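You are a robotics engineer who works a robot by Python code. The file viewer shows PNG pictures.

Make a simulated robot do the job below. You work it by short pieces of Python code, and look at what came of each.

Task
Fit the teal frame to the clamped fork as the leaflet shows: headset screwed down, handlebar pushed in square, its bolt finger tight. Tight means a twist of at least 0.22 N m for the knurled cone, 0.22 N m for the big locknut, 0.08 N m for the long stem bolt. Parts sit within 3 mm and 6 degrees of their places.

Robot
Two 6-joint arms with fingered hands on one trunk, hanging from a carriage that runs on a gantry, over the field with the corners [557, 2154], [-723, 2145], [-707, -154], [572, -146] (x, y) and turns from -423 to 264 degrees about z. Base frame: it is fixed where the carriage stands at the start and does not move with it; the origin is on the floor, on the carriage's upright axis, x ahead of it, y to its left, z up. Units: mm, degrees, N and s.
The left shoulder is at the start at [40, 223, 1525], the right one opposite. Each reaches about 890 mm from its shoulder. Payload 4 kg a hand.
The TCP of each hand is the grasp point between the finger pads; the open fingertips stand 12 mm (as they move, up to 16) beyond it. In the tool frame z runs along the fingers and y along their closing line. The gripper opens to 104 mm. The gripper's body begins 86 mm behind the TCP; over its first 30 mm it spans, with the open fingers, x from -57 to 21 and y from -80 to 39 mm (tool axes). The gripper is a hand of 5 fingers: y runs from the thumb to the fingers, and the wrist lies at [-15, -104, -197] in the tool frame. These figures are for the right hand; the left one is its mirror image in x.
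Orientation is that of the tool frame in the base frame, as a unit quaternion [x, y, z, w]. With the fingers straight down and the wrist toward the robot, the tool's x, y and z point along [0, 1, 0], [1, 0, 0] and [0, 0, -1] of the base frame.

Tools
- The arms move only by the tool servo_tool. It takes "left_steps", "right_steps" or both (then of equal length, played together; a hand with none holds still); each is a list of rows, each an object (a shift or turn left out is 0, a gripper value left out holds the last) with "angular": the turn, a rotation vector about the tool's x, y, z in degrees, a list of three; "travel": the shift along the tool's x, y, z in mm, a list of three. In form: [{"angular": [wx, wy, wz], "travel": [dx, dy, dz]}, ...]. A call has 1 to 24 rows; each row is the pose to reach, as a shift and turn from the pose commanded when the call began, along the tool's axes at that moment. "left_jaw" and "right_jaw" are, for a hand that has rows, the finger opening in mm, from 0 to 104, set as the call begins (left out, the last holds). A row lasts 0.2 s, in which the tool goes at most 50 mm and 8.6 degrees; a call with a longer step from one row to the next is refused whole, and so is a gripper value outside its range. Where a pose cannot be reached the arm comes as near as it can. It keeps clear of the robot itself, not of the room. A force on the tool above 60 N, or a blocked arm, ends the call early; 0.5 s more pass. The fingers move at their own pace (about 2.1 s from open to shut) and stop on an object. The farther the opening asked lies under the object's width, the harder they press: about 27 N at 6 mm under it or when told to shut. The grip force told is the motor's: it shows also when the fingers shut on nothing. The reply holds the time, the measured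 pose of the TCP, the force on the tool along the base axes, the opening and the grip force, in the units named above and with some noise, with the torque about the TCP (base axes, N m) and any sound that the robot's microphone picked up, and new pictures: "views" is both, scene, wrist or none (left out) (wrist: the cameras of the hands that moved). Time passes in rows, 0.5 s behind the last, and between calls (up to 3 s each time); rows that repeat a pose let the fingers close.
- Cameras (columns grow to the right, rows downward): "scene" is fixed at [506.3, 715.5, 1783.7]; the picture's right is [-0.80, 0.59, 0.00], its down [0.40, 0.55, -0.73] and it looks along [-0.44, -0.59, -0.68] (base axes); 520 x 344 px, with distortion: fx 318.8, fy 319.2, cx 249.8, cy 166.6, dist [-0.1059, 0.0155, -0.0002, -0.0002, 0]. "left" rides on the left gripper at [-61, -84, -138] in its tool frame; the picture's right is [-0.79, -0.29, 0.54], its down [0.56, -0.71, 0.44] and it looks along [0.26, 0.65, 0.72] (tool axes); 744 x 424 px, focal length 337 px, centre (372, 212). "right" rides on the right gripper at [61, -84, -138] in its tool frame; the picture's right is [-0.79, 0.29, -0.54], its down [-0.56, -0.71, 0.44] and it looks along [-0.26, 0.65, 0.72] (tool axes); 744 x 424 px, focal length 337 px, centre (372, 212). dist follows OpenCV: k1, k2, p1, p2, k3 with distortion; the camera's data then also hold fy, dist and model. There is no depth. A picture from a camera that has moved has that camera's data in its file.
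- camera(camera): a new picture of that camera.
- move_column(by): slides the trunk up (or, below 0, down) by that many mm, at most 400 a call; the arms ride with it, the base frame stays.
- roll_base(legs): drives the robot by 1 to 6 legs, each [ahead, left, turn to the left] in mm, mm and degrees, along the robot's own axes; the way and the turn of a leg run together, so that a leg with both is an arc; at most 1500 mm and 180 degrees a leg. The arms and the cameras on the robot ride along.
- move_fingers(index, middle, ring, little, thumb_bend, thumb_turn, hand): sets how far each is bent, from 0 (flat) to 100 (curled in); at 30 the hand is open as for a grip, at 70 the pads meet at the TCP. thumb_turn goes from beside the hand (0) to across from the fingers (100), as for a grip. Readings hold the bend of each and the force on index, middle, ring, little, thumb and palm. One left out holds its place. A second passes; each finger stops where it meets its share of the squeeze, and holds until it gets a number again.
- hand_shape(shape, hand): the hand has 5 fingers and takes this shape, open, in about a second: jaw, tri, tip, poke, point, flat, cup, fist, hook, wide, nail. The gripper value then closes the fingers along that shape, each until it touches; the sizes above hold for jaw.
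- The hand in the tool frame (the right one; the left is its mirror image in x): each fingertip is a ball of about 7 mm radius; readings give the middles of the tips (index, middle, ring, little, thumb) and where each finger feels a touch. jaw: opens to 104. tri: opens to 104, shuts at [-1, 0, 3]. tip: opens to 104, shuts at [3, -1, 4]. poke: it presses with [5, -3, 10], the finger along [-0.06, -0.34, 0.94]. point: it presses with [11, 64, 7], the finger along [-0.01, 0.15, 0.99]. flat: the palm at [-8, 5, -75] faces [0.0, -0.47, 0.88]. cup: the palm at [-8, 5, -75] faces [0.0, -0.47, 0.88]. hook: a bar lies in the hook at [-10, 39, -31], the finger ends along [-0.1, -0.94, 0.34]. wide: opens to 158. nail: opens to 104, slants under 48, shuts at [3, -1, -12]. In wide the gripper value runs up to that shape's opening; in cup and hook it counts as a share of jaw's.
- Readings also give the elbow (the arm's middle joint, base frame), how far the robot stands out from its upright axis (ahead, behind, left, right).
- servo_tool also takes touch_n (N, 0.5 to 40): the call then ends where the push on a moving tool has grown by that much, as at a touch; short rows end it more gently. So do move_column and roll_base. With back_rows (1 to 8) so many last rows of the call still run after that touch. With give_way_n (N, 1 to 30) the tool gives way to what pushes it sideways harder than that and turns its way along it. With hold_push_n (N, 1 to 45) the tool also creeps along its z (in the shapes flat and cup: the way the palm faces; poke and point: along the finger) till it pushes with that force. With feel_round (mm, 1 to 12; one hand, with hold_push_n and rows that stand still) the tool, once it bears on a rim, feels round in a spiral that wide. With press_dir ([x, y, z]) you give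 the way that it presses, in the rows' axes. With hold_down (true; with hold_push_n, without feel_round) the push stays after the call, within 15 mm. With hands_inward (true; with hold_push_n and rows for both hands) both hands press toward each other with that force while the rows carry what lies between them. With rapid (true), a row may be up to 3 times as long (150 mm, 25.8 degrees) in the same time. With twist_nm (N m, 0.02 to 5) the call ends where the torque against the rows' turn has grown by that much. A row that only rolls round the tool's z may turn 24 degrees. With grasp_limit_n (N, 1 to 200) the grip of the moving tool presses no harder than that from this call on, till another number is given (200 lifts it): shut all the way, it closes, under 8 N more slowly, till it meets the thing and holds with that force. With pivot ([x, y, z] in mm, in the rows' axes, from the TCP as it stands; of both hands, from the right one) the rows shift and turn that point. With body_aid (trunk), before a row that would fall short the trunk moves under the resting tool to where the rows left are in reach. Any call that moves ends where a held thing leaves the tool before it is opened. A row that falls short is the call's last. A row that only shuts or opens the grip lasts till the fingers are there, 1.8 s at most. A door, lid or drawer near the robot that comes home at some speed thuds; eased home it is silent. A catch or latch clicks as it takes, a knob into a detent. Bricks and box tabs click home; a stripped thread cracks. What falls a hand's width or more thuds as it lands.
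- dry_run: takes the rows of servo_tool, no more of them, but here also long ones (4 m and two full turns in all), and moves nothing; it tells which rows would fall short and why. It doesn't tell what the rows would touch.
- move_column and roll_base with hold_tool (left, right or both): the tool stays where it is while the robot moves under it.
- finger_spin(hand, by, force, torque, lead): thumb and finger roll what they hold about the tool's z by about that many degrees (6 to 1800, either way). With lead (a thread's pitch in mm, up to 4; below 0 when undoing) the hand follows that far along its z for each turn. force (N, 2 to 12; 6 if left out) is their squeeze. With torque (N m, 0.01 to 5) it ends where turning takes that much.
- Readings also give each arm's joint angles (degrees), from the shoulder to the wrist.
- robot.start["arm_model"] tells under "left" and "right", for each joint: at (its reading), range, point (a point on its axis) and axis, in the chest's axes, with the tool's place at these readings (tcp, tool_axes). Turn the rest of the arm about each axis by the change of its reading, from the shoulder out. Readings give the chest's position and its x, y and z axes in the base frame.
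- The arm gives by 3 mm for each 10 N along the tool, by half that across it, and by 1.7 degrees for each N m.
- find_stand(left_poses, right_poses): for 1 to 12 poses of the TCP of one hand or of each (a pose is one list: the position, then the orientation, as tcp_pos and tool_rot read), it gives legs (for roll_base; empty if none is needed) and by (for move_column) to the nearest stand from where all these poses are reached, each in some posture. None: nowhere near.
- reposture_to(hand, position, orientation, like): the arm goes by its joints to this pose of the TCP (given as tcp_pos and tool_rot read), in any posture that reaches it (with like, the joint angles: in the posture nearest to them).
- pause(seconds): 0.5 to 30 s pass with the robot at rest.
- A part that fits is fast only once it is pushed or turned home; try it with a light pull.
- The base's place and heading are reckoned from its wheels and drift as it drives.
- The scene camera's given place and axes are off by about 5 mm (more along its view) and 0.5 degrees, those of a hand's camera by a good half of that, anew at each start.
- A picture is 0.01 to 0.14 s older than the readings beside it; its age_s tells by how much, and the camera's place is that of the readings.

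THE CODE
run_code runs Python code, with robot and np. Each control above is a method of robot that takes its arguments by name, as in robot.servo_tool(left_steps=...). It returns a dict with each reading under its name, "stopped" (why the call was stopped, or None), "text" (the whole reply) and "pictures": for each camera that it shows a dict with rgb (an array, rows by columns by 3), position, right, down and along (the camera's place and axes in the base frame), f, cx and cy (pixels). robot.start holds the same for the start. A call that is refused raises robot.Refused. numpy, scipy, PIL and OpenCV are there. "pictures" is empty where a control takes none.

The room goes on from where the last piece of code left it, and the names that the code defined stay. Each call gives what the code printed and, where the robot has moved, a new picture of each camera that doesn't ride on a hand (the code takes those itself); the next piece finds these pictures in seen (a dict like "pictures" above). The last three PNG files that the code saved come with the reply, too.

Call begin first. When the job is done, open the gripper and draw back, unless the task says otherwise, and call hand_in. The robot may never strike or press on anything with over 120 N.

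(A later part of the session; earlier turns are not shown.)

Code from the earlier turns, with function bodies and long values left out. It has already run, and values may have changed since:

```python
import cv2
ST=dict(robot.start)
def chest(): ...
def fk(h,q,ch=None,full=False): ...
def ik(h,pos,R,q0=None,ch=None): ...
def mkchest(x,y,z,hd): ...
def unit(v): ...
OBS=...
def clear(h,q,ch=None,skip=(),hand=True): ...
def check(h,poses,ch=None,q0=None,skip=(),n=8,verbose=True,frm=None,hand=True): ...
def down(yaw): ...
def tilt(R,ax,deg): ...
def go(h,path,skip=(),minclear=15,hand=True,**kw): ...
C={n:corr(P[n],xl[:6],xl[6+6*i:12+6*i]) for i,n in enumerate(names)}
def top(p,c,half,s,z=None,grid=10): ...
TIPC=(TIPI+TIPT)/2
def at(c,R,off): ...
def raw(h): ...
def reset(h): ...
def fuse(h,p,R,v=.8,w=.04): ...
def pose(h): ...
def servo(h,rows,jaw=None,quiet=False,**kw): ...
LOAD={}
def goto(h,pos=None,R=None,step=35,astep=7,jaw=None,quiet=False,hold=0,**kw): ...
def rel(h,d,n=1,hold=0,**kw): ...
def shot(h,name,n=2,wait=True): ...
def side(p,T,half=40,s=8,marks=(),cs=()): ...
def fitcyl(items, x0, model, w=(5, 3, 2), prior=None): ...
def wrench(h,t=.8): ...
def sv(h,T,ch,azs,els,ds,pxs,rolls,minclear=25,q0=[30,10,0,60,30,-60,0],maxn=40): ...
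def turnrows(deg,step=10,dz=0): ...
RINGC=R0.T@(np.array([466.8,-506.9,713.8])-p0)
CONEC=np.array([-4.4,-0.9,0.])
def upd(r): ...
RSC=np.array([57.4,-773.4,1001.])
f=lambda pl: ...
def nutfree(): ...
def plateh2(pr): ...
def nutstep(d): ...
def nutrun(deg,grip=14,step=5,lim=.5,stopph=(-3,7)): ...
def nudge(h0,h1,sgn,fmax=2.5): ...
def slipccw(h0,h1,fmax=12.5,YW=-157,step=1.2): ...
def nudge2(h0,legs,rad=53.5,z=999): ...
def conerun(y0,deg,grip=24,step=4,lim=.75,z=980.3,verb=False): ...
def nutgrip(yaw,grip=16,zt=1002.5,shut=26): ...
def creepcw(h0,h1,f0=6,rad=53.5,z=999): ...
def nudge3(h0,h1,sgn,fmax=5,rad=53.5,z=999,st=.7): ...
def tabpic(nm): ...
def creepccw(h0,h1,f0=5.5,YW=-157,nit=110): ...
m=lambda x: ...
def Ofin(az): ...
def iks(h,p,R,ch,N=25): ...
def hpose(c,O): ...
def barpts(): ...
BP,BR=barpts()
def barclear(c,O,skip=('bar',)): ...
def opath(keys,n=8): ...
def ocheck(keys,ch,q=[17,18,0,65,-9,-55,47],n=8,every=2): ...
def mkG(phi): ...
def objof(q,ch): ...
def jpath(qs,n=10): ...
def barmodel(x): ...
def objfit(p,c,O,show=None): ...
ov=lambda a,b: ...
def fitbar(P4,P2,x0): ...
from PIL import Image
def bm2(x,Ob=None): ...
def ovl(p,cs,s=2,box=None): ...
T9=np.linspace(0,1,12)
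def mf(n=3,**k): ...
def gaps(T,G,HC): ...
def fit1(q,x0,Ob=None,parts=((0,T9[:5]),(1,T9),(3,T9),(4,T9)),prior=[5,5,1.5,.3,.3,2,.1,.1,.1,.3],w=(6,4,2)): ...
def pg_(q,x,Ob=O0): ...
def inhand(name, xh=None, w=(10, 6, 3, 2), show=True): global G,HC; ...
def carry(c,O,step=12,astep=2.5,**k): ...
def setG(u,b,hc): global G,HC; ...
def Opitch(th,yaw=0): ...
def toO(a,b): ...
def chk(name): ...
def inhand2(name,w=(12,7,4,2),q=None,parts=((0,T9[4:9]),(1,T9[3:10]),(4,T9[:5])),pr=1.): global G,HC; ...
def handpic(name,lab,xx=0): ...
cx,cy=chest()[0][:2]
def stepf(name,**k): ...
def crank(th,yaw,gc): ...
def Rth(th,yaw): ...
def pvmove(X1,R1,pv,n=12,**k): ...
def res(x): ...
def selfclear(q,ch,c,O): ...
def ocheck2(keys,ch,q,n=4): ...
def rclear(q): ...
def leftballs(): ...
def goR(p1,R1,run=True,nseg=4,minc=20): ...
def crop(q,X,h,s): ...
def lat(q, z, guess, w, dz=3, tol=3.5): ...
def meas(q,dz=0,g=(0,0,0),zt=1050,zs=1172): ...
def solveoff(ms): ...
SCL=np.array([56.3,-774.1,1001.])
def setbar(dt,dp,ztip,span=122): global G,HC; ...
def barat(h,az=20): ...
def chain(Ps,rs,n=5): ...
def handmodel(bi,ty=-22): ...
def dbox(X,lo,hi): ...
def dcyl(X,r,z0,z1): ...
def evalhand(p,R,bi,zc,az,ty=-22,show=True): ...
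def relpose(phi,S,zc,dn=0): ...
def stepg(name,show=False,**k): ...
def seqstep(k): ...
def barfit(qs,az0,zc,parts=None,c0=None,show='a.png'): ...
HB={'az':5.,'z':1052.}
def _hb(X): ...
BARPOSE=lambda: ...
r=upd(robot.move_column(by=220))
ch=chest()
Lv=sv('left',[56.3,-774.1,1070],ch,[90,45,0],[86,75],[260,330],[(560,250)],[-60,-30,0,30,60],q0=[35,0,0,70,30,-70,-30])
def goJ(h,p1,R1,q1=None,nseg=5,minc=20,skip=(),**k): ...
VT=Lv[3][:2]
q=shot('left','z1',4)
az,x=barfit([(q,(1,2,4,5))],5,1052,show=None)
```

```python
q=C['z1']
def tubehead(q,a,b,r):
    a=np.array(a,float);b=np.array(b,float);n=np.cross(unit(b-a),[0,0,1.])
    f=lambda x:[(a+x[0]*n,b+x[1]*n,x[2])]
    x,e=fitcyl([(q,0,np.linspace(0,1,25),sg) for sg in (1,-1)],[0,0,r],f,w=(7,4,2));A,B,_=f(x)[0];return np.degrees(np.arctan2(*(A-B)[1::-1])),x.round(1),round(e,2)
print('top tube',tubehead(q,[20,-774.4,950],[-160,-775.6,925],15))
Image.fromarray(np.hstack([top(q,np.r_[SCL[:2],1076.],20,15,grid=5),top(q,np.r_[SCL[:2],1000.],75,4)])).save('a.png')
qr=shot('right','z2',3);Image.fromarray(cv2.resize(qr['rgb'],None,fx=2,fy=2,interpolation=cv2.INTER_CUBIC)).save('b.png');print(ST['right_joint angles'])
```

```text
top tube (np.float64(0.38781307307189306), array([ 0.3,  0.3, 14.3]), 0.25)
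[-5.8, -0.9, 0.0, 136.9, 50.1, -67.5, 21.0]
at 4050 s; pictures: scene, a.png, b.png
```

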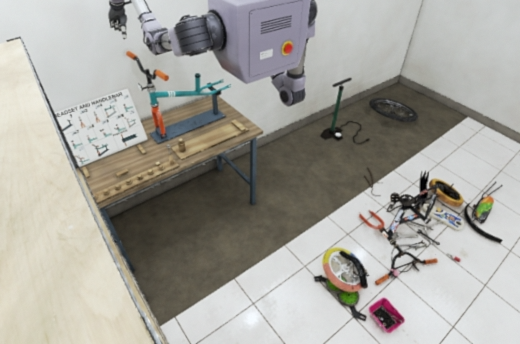

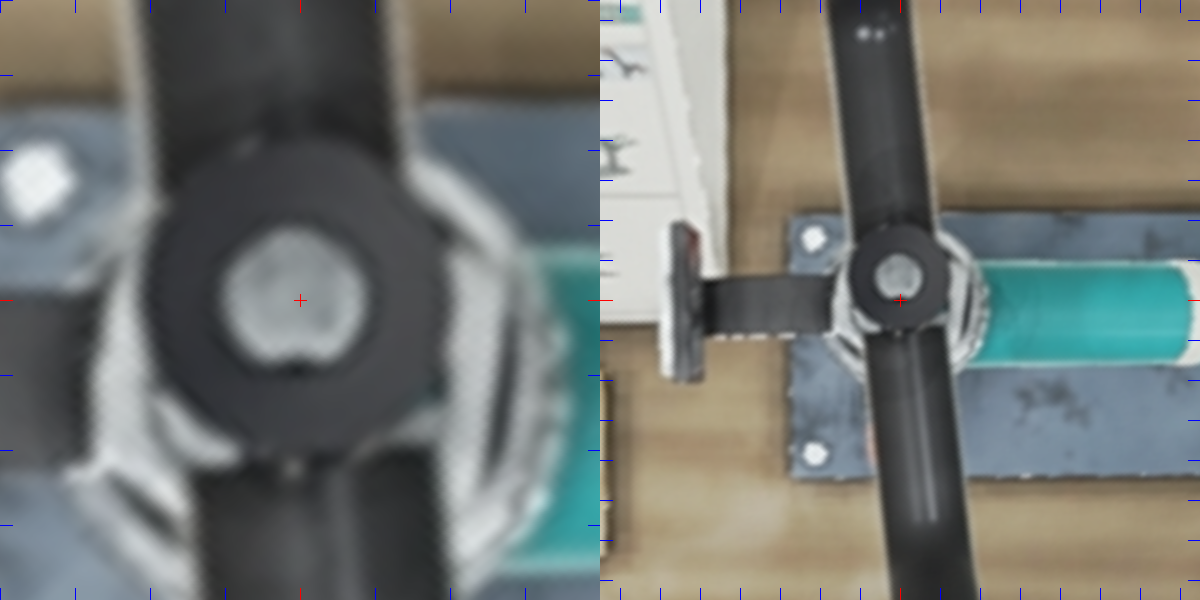

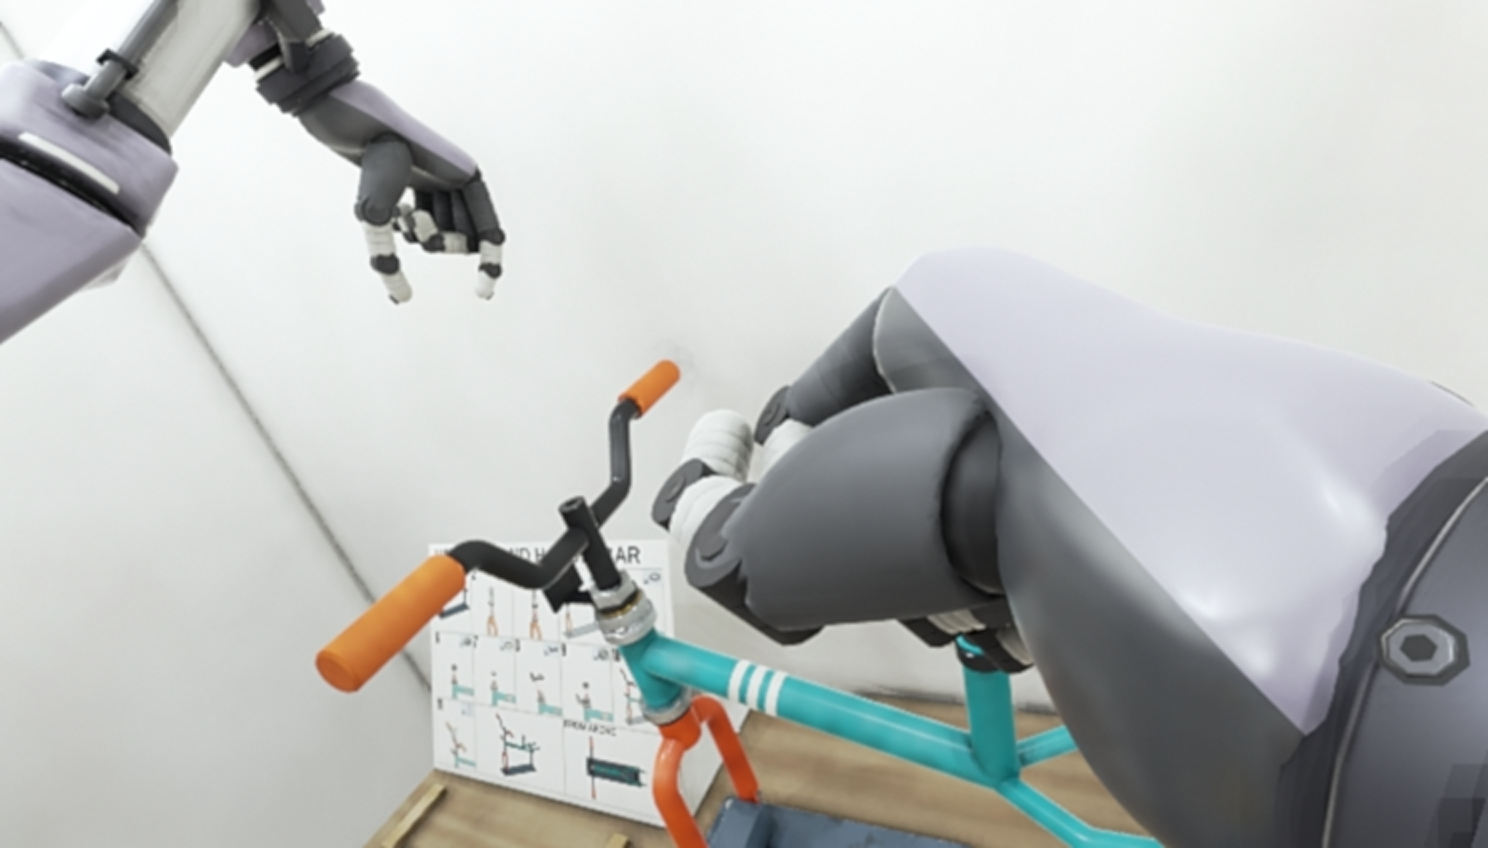

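```python
print(TIPC,RINGC,CONEC)
HB['az']=6.3;SS=np.r_[56.5,-774.1,1067.]
R1=down(-140);p1,_=at(SS+[0,0,70],R1,TIPC)
goJ('left',p1,R1,q1=[45,2,0,80,20,-95,-40],minc=18)
for k in range(2): upd(robot.pause(seconds=.5));fuse('left',*raw('left'))
q=shot('left','z3',3);az,x=barfit([(q,(0,1,2,3))],6.3,1052,show='a.png')
check('left',[at(SS,R1,TIPC)],hand=False)
```

```text
[-4.05 -0.75  3.7 ] [-3.9  -0.61 -1.38] [-4.4 -0.9  0. ]
check left err 0.0 margin 10 dq 3 clear (47, 'hb', 'f0') q [  45.    2.    0.   81.   30. -100.  -39.]
t 4054.5 stopped: None
  left [58.0, -777.0, 1140.8] [0.906, -0.423, -0.003, -0.002] F [0.5, 0.8, 0.0] T [-0.01, 0.01, 0.0] gap 43.0 gf 0.0 ff [0.0, 0.0, 0.0, 0.0, 0.1, 0.1] J [45.2, 2.3, 0.0, 81.6, 30.4, -100.2, -38.8]
c [  56.1 -773.8 1050.7] tilt [ 0.15 -0.19] az 6.19 [10.21  8.95 14.1  50.3 ] 0.18
check left err 0.0 margin 19 dq 4 clear (34, 'hb', 'palm') q [ 41.   2.   0.  76.  30. -91. -44.]
at 4056 s; pictures: scene, a.png
```

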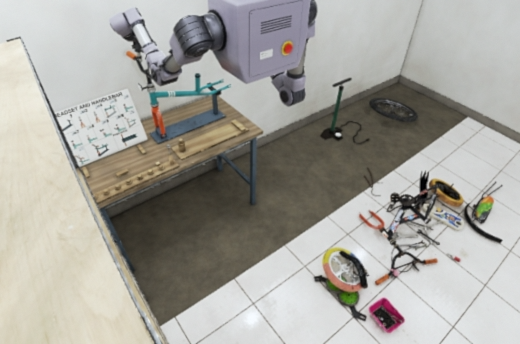

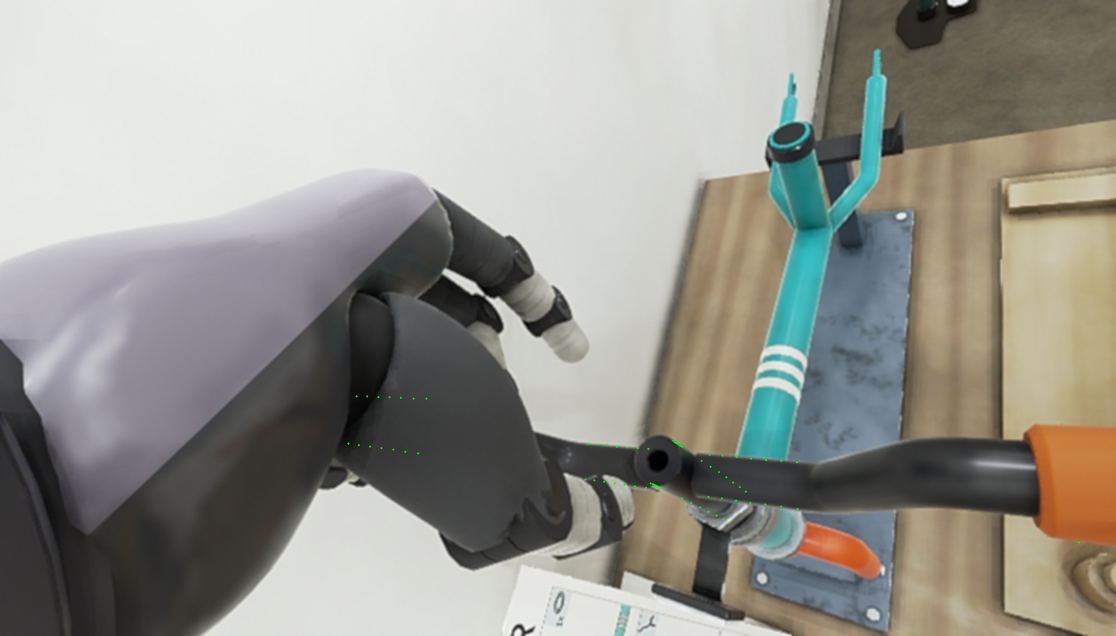

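```python
R1=down(-148);SS=np.r_[56.3,-774.0,1067.]
goto('left',*at(SS+[0,0,30],R1,TIPC),step=8,quiet=True)
r=goto('left',*at(SS,R1,TIPC),step=3,touch_n=3,quiet=True)
r=servo('left',[{}]*6,jaw=15,grasp_limit_n=8);print(wrench('left',1),ST['left_finger forces'])
q=shot('left','z4',2);a0,_=barfit([(q,(1,4))],6.2,1051.5,show=None)
r=servo('left',turnrows(5.8,1),pivot=list(TIPC),twist_nm=.25);print(wrench('left',1))
q=shot('left','z5',2);a1,_=barfit([(q,(1,4))],.5,1051.5,show='a.png')
```

```text
t 4063.0 stopped: None
  left [57.8, -778.7, 1072.1] [0.876, -0.482, 0.0, -0.001] F [-0.6, 1.3, 0.5] T [-0.01, 0.03, 0.04] gap 17.1 gf 7.9 ff [7.6, 0.0, 0.0, 0.0, 7.2, 0.0] J [43.1, 2.9, 0.0, 72.7, 33.2, -94.0, -50.5]
   est [  57.87 -778.18 1071.23]
(array([-0.57,  0.24,  0.02]), array([-0.01,  0.02,  0.04])) [7.6, 0.0, 0.1, 0.0, 7.0, 0.1]
c [  56.8 -774.  1049.5] tilt [-0.79  0.44] az 6.44 [10.2   9.26 14.09 50.26] 0.15
t 4065.9 stopped: None
  left [57.6, -778.3, 1072.2] [0.851, -0.525, 0.0, 0.002] F [-0.2, 0.2, 0.3] T [0.0, 0.0, 0.0] gap 17.3 gf 7.5 ff [7.2, 0.1, 0.0, 0.1, 7.1, 0.1] J [44.9, 3.4, 0.0, 69.6, 35.9, -95.5, -55.9]
   est [  57.37 -778.46 1071.7 ]
(array([ 0.2 ,  0.51, -0.19]), array([-0.02, -0.03,  0.01]))
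c [  57.2 -774.1 1050.5] tilt [-0.22  0.24] az 0.18 [10.2   9.23 14.09 50.27] 0.2
at 4067 s; pictures: scene, a.png
```

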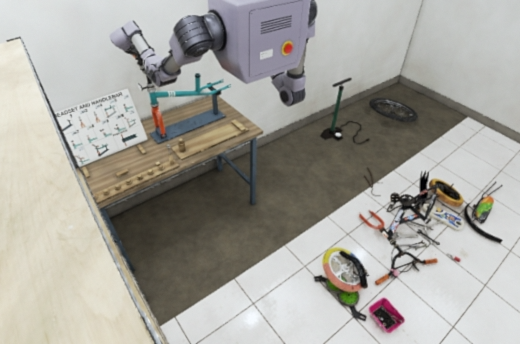

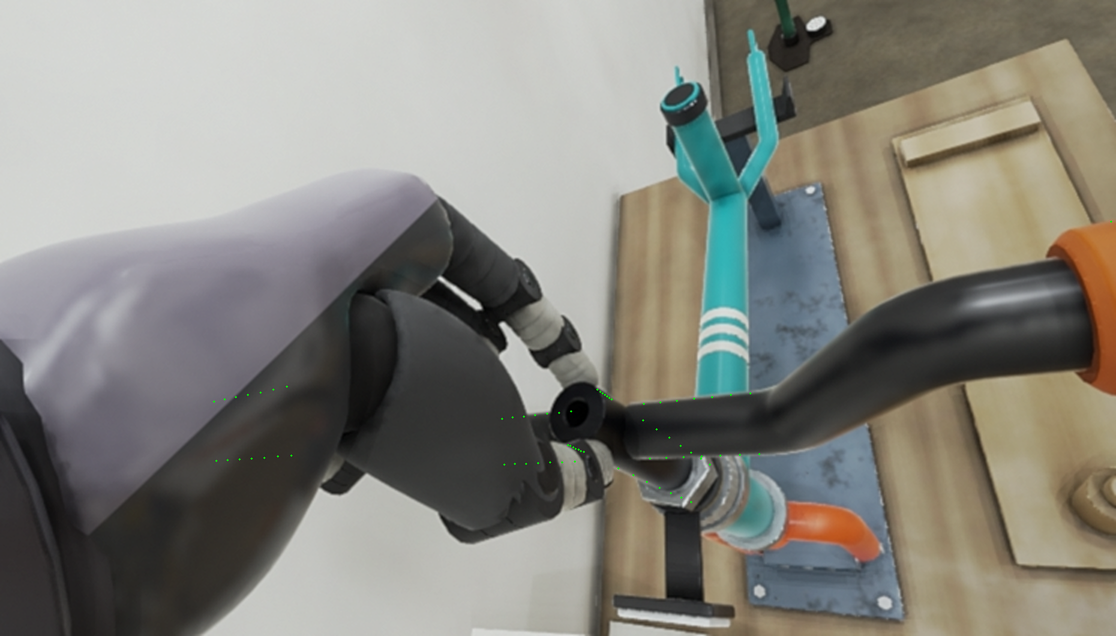

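```python
HB['az']=.3
servo('left',[{}]*4,jaw=40,quiet=True);rel('left',[0,0,60],6,quiet=True)
upd(robot.hand_shape(shape='poke',hand='left'));upd(robot.pause(seconds=1));print(np.array(ST['left_fingertips']).round().tolist())
PK=np.array([-5,-3,10.]);Rk=tilt(down(-150),'x',-15);print((Rk@[0.06,-.34,.94]).round(2))
go('left',[at([56.3,-774,1105],Rk,PK)],minclear=10)
for k in range(2): upd(robot.pause(seconds=.5));fuse('left',*raw('left'))
goto('left',*at([56.3,-774,1086],Rk,PK),step=3,quiet=True)
z0=shot('right','z6',4)
r=rel('left',[0,0,-16],16,touch_n=2.5);print(wrench('left',.5),ST['left_touch'],(pose('left')[0]+Rk@PK).round(1))
q=shot('left','z7',2);Image.fromarray(q['rgb']).save('b.png')
Image.fromarray(np.hstack([side(z0,[57.4,-773.4,1040],80,5),side(shot('right','z8',4),[57.4,-773.4,1040],80,5)])).save('a.png')
```

```text
[[-6.0, 0.0, 2.0], [10.0, -4.0, -47.0], [26.0, -8.0, -55.0], [42.0, -11.0, -62.0], [-7.0, -3.0, -41.0]]
[ 0.1  -0.01 -1.  ]
check left err 0.0 margin 18 dq 8 clear (17, 'hb', 'f0') q [ 40.  10.   0.  81.  53. -90. -49.]
t 4074.8 stopped: None
  left [58.9, -778.4, 1116.9] [0.859, -0.497, -0.061, 0.111] F [-0.1, -0.8, 1.0] T [-0.04, -0.02, -0.02] gap 0.0 gf 0.0 ff [0.0, 0.0, 0.1, 0.1, 0.0, 0.1] J [40.2, 10.2, 0.0, 81.2, 53.0, -90.6, -49.1]
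t 4081.5 stopped: stopped in row 15 (left hand): the force on the tool changed by as much as was asked; the commanded pose now lies on the row's line, as far along as the tool got
  left [57.7, -778.9, 1085.2] [0.858, -0.497, -0.066, 0.114] F [-1.0, 0.9, 0.9] T [0.02, 0.01, -0.02] gap 0.0 gf 0.0 ff [0.7, 0.1, 0.0, 0.0, 0.0, 0.0] J [38.7, 10.0, 0.0, 77.8, 53.3, -87.3, -52.6]
   est [  58.59 -778.74 1085.2 ]
   >> ["stopped in row 15 (left hand): the force on the tool changed by as much as was asked; the commanded pose now lies on the row's line, as far along as the tool got"]
(array([-0.19, -0.22,  0.59]), array([ 0.02, -0.01,  0.  ])) [[-10.4, 2.1, 11.0], None, None, None, None] [  56.4 -774.3 1074.8]
at 4083 s; pictures: scene, b.png, a.png
```

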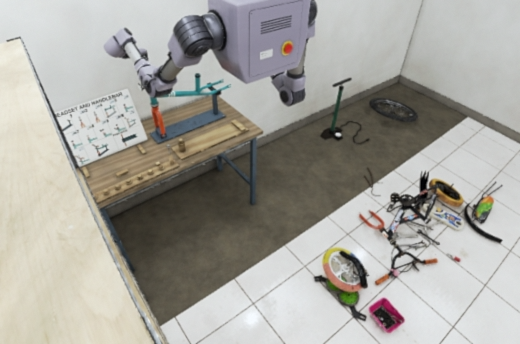

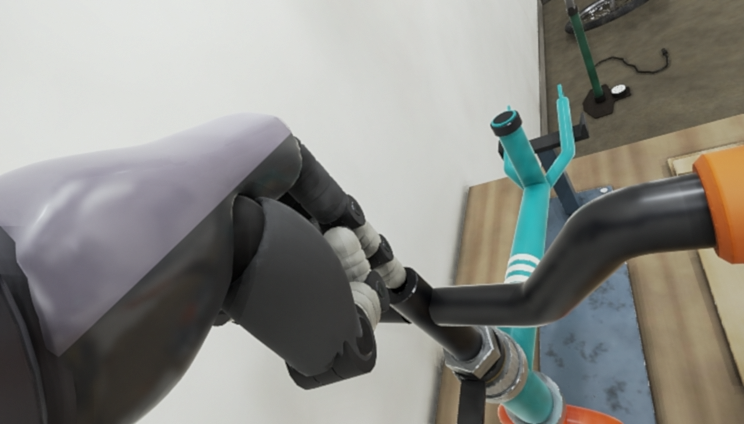

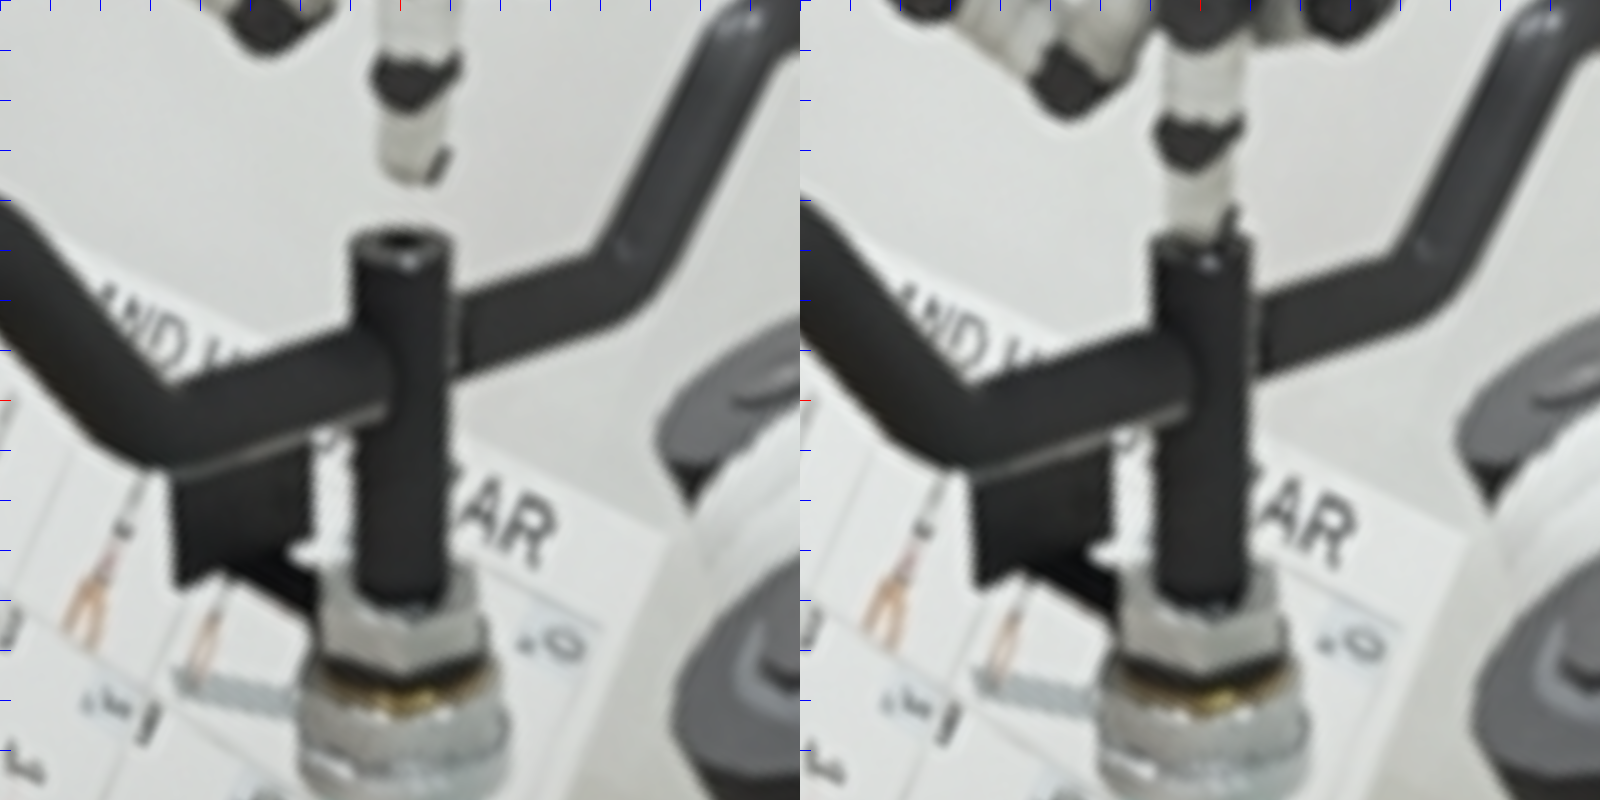

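```python
LOAD['left']=0
for k in range(16):
    r=rel('left',[0,0,-1.5],2,quiet=True);F,Tq=wrench('left',.5)
    print(k,F.round(1),'z',np.round(ST['left_tcp_pos'][2],1),'tip',np.array(ST['left_fingertips'][0]).round(1),ST['left_finger forces'][0])
    if F[2]>24 or r['stopped']: break
Image.fromarray(np.hstack([side(z0,[57.4,-773.4,1040],80,5),side(shot('right','z9',4),[57.4,-773.4,1040],80,5)])).save('a.png')
```

```text
0 [0.6 0.2 2.4] z 1084.8 tip [-4.2 -0.6  2.8] 2.7
1 [ 0.6 -0.5  3.5] z 1084.0 tip [-4.2 -0.6  2.8] 3.6
HEARD snap
   >> ['heard: snap']
2 [ 0.2  3.7 10.2] z 1083.2 tip [-4.2 -0.6  2.8] 9.3
3 [ 0.8  5.5 12.6] z 1083.6 tip [-4.7 -0.4  2.3] 12.9
4 [ 0.2  7.5 14.9] z 1083.2 tip [-5.8 -0.8  3.2] 13.7
5 [ 2.1  8.5 17.3] z 1084.0 tip [-5.  -0.2  3.3] 18.2
6 [ 4.2  7.2 17.9] z 1084.0 tip [-4.1  1.1  2.9] 18.0
7 [ 3.8  7.6 20. ] z 1084.0 tip [-4.1  1.1  2.9] 19.8
8 [ 3.4  8.9 25.1] z 1083.9 tip [-5.7  1.3  3.9] 25.0
at 4094 s; pictures: scene, a.png
```

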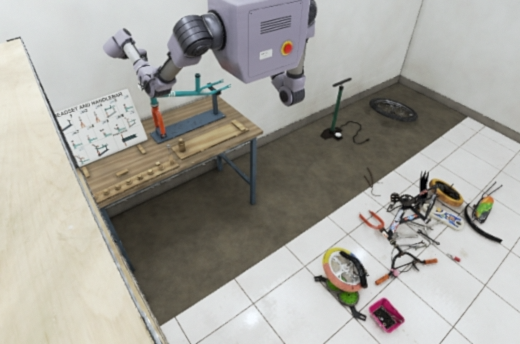

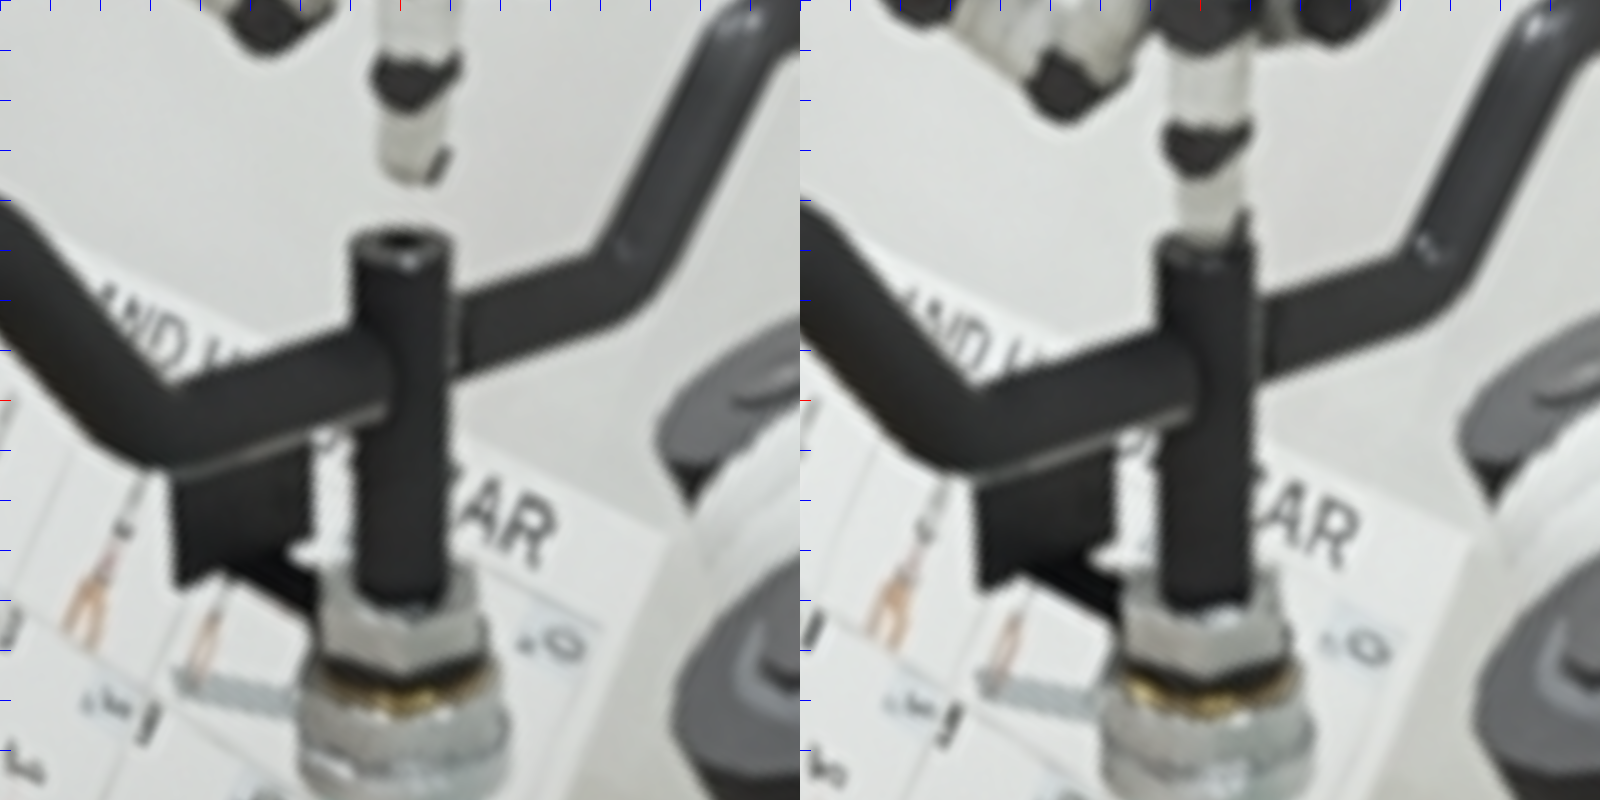

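```python
rel('left',[0,0,14],7,quiet=True);rel('left',[0,0,40],5,quiet=True);reset('left')
upd(robot.hand_shape(shape='tip',hand='left'));servo('left',[{}]*4,jaw=42,quiet=True)
goto('left',*at(SS+[0,0,70],down(-140),TIPC),step=10,astep=4,quiet=True)
for k in range(3): upd(robot.pause(seconds=.5));fuse('left',*raw('left'))
q=shot('left','za',3);az,x=barfit([(q,(0,1,2,3,4))],.4,1051.5,show=None);print('top tube',tubehead(q,[10,-774.4,949],[-150,-775.6,926],14.5))
R1=down(-150)
goto('left',*at(SS+[0,0,30],R1,TIPC),step=8,quiet=True);r=goto('left',*at(SS,R1,TIPC),step=3,touch_n=3,quiet=True)
r=servo('left',[{}]*6,jaw=13,grasp_limit_n=13,quiet=True);print(wrench('left',1),ST['left_finger forces'])
for k in range(5):
    rel('left',[0,0,1],1,quiet=True);F,Tq=wrench('left',.5);print(F.round(1),ST['left_tcp_pos'][2])
    if F[2]<-8: break
Image.fromarray(np.hstack([side(z0,[57.4,-773.4,1040],80,5),side(shot('right','zb',4),[57.4,-773.4,1040],80,5)])).save('a.png')
rel('left',[0,0,-(k+1)],2,quiet=True);print(wrench('left',.5))
servo('left',[{}]*4,jaw=42,quiet=True);rel('left',[0,0,70],7,quiet=True)
```

```text
c [  56.2 -773.8 1049.8] tilt [-0.04 -0.11] az -0.39 [10.24  9.   14.07 50.29] 0.2
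top tube (np.float64(5.332508459631947), array([ 6.8, -7.1,  9.6]), 0.65)
(array([ 0.01,  0.95, -0.19]), array([0.02, 0.02, 0.05])) [10.2, 0.1, 0.0, 0.0, 10.3, 0.1]
[ 1.2  0.8 -1.5] 1071.7
[ 0.5 -1.5 -4.9] 1071.0
[ 0.5 -1.  -5.2] 1071.0
[ 2.1 -2.9 -6.9] 1072.6
[ 1.4 -2.9 -8. ] 1073.1
(array([2.27, 0.84, 0.68]), array([ 0.04, -0.02, -0.05]))
at 4122 s; pictures: scene, a.png
```

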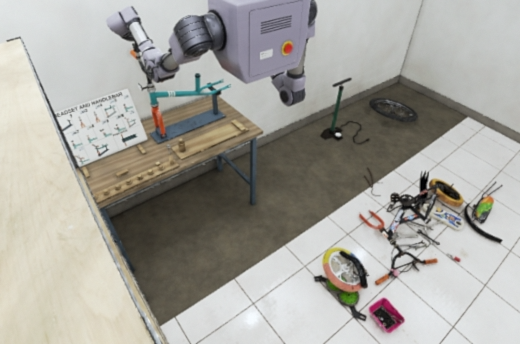

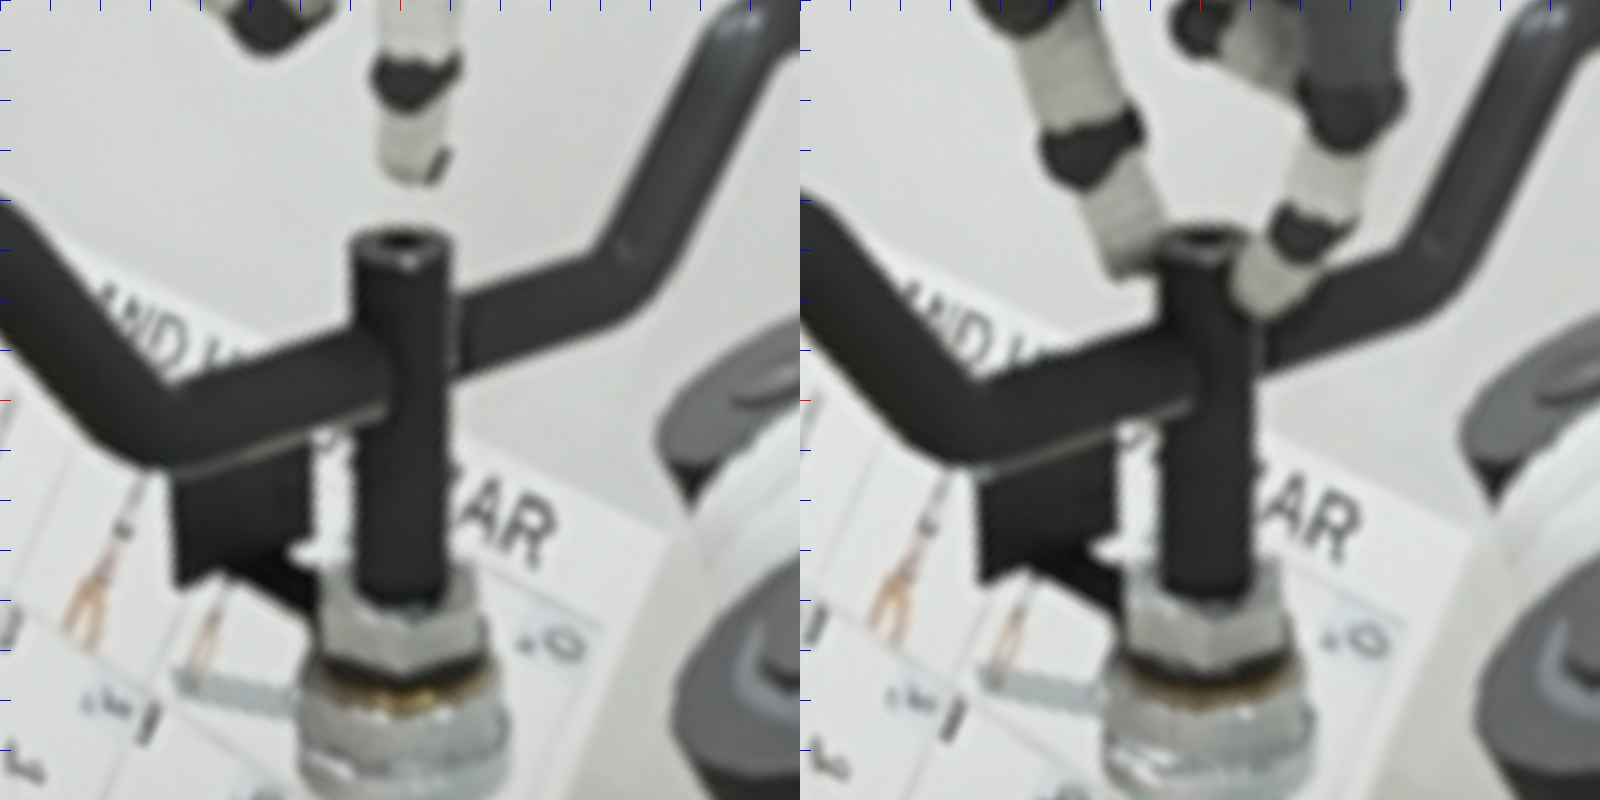

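```python
HB['az']=-.2;HB['z']=1051
BL=np.array([108.,-505,801]);ch=chest()
path=[(np.array([170,-740,1160.]),down(-130)),(np.array([230,-620,1080.]),down(-125)),(np.array([190,-520,900.]),down(-120)),(np.array([160,-500,840.]),down(-120))]
go('left',path);shot('left','b1',3);q=shot('left','b1',4)
for yaw in (-90,-110,-130,-150,-170):
    q_,e=ik('left',BL,down(yaw));print(yaw,q_.round(),round(e),clear('left',q_,ch,('bolt',)))
Image.fromarray(np.vstack([cv2.resize(q['rgb'],None,fx=2,fy=2,interpolation=cv2.INTER_CUBIC)])).save('a.png')
Image.fromarray(side(q,BL+[0,0,-50],90,6)).save('b.png')
```

```text
check left err 0.0 margin 12 dq 12 clear (31, 'bolt', 'f0') q [-17.  18.   0. 105.  36. -55. -32.]
t 4127.2 stopped: None
  left [158.8, -499.9, 841.0] [0.966, -0.258, 0.001, -0.002] F [0.4, 0.7, 0.1] T [0.0, 0.02, -0.02] gap 40.8 gf 0.1 ff [0.0, 0.0, 0.0, 0.1, 0.0, 0.0] J [-17.0, 17.8, 0.0, 105.4, 35.2, -55.0, -31.5]
-90 [-17.  -3.   0.  97.  -2. -43.  -1.] 0 (85, 'peg', 'f0')
-110 [-16.   4.   0.  99.  19. -49. -26.] 0 (81, 'peg', 'f0')
-130 [-12.   9.   0.  97.  36. -57. -48.] 0 (80, 'peg', 'f0')
-150 [ -7.  13.   0.  93.  46. -69. -67.] 0 (83, 'peg', 'f0')
-170 [ -1.  13.   0.  87.  50. -81. -85.] 0 (88, 'peg', 'f0')
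at 4128 s; pictures: scene, a.png, b.png
```

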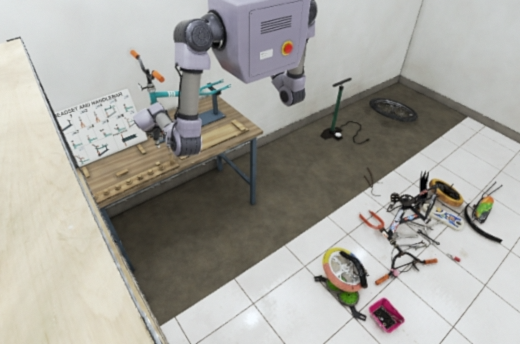

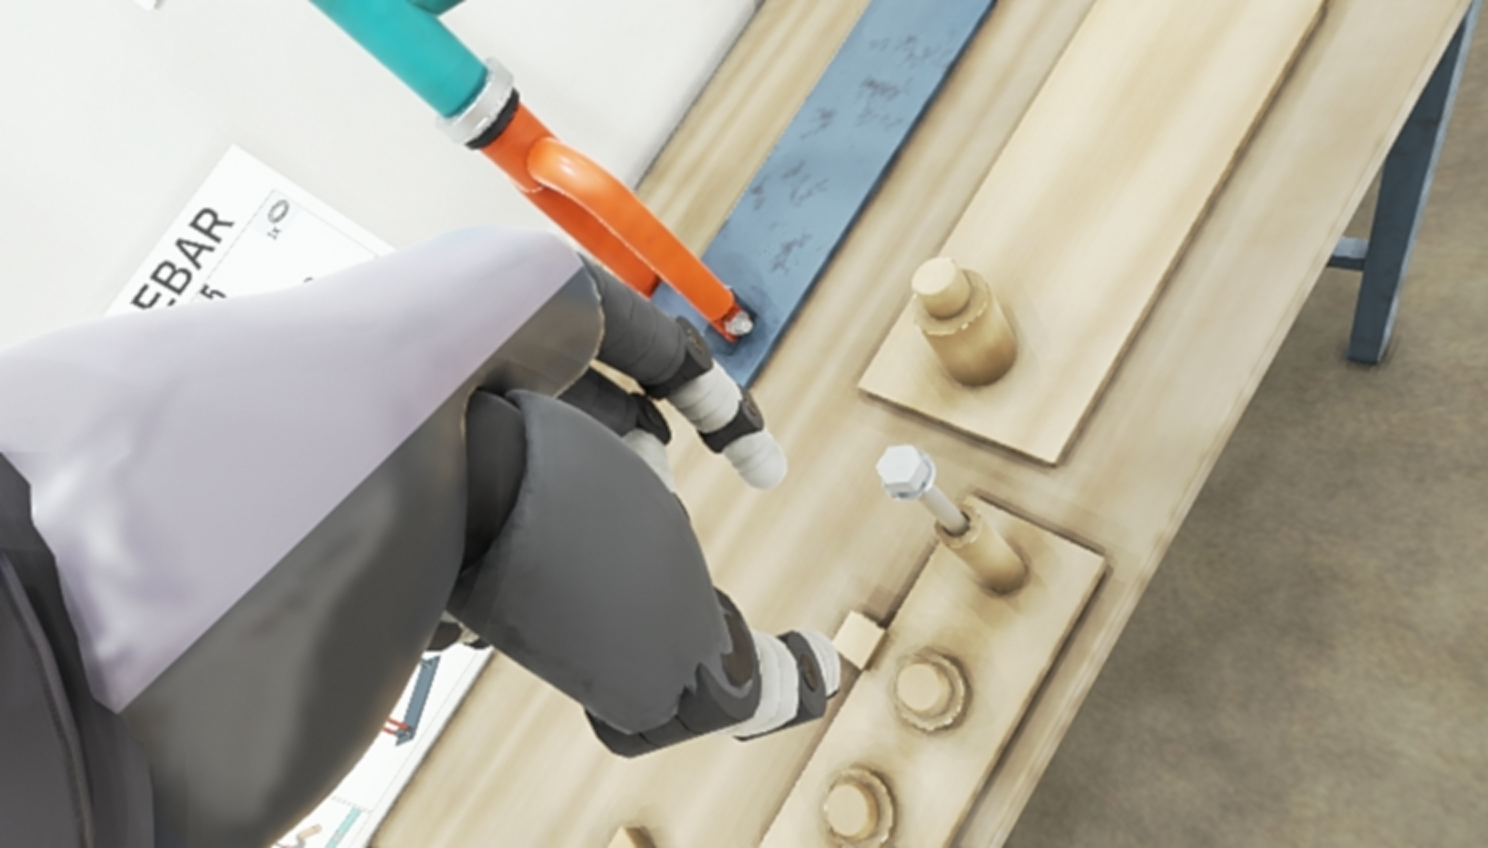

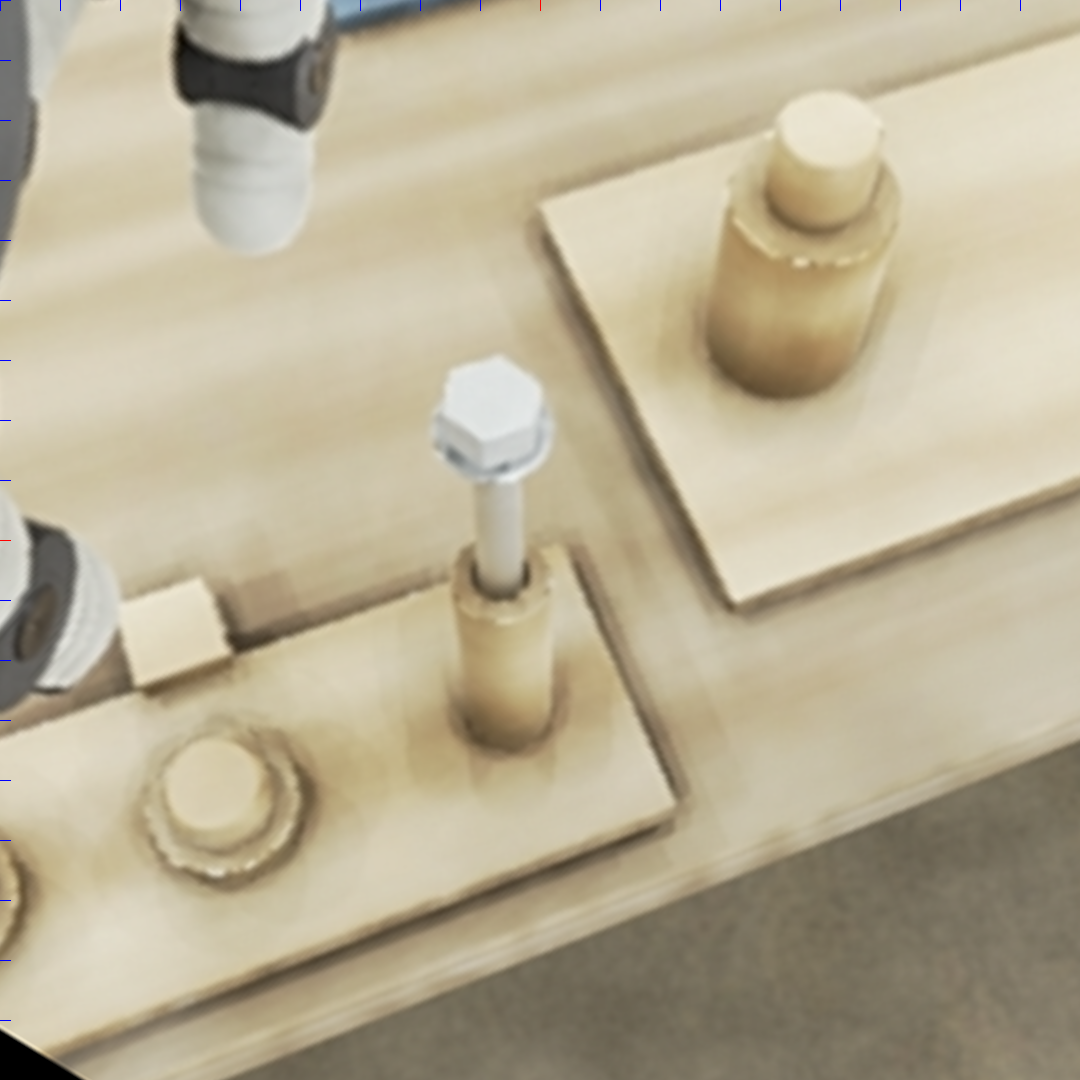

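```python
Lv=sv('left',[112,-508,785],chest(),[0,45,90,130],[25,40],[200],[(570,260)],[-45,0,45],q0=ST['left_joint angles'],minclear=20)
```

```text
0 0 40 200 (570, 260) 45 [ 107. -562.  868.] [  17.   22.    0.   60.   88.  -99. -132.] (67, 'bolt', 'f0')
1 45 25 200 (570, 260) -45 [ 207. -507.  758.] [ -2.  28.   0.  41. 139. -50. -76.] (48, 'parts', 'f4')
2 45 25 200 (570, 260) 0 [ 201. -539.  815.] [  -3.   31.    0.   52.  141.  -57. -112.] (80, 'bolt', 'f0')
3 45 25 200 (570, 260) 45 [ 162. -534.  866.] [ -11.   34.    0.   73.  136.  -59. -143.] (69, 'bolt', 'f0')
4 45 40 200 (570, 260) -45 [ 210. -504.  776.] [-16.  28.   0.  78.  95. -26. -31.] (69, 'parts', 'f4')
5 45 40 200 (570, 260) 0 [ 195. -545.  824.] [-12.  32.   0.  80. 111. -36. -82.] (79, 'bolt', 'f0')
6 45 40 200 (570, 260) 45 [ 147. -549.  868.] [ -14.   32.    0.   92.  104.  -46. -113.] (69, 'bolt', 'f0')
7 90 25 200 (570, 260) -45 [ 179. -440.  758.] [-26.   3.   0.  76.  50.  25.  18.] (64, 'parts', 'f4')
8 90 25 200 (570, 260) 0 [ 197. -467.  815.] [-28.   6.   0.  82.  28.  29.  -4.] (78, 'bolt', 'f0')
9 90 25 200 (570, 260) 45 [ 166. -491.  866.] [-31.   5.   0.  88.  -2.  26. -21.] (69, 'bolt', 'f0')
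10 90 40 200 (570, 260) -45 [ 179. -435.  776.] [-32.  16.   0.  96. 132.  23. -56.] (76, 'bolt', 'f4')
11 90 40 200 (570, 260) 0 [ 197. -476.  824.] [-32.  22.   0. 102. 124.  16. -88.] (77, 'bolt', 'f4')
12 130 25 200 (570, 260) 45 [ 142. -461.  866.] [ -28.   -4.    0.   79. -129.  -48.  112.] (67, 'bolt', 'f0')
13 130 40 200 (570, 260) 0 [ 156. -429.  824.] [ -29.   -7.    0.   81. -100.  -47.  131.] (74, 'bolt', 'f4')
14 130 40 200 (570, 260) 45 [ 156. -477.  868.] [ -28.   -5.    0.   89. -100.  -34.   85.] (67, 'bolt', 'f4')
at 4128 s; pictures: none, as the robot has not moved
```

```python
go('left',[(np.array([165,-545,830.]),down(-100)),(np.array([160,-560,805.]),down(-92))]);shot('left','b2',3);shot('left','b2',4)
go('left',[(np.array([190,-540,850.]),down(-115))],minclear=15)
goJ('left',*Lv[5][:2],q1=Lv[5][2]);shot('left','b3',3);shot('left','b3',4)
BT=np.array([113,-510,790.])
Image.fromarray(np.hstack([side(C[n],BT,26,10) for n in('b1','b2','b3')])).save('a.png')
Image.fromarray(np.hstack([side(C[n],BT+[0,0,-50],65,4) for n in('b1','b2','b3')])).save('b.png')
```

```text
check left err 0.0 margin 29 dq 11 clear (39, 'bolt', 'f4') q [ -8.   6.   0.  90.   8. -45.  -3.]
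t 4130.1 stopped: None
  left [162.1, -558.5, 805.7] [1.0, -0.018, 0.001, 0.001] F [0.4, -0.7, -0.1] T [-0.02, 0.02, -0.03] gap 40.8 gf 0.1 ff [0.0, 0.1, 0.1, 0.0, 0.1, 0.1] J [-8.5, 6.3, 0.0, 90.2, 8.0, -44.7, -3.0]
check left err 0.0 margin 36 dq 14 clear (62, 'bolt', 'f4') q [-12.  21.   0. 101.  36. -54. -27.]
t 4132.3 stopped: None
  left [188.9, -539.7, 847.6] [0.976, -0.218, 0.001, -0.002] F [-0.2, 0.0, 0.4] T [0.0, 0.02, 0.01] gap 40.8 gf 0.0 ff [0.0, 0.0, 0.0, 0.0, 0.0, 0.0] J [-11.4, 20.4, 0.0, 100.5, 35.5, -54.6, -26.7]
check left err 0.0 margin 45 dq 8 clear (45, 'bolt', 'f0') q [-12.  32.   0.  80. 111. -36. -82.]
t 4135.9 stopped: None
  left [194.0, -547.0, 824.1] [0.941, -0.217, -0.139, 0.22] F [-0.3, -0.1, 0.0] T [0.03, 0.0, 0.02] gap 40.8 gf 0.1 ff [0.0, 0.1, 0.0, 0.0, 0.0, 0.0] J [-11.8, 32.1, 0.0, 79.8, 111.0, -35.9, -81.9]
at 4137 s; pictures: scene, a.png, b.png
```

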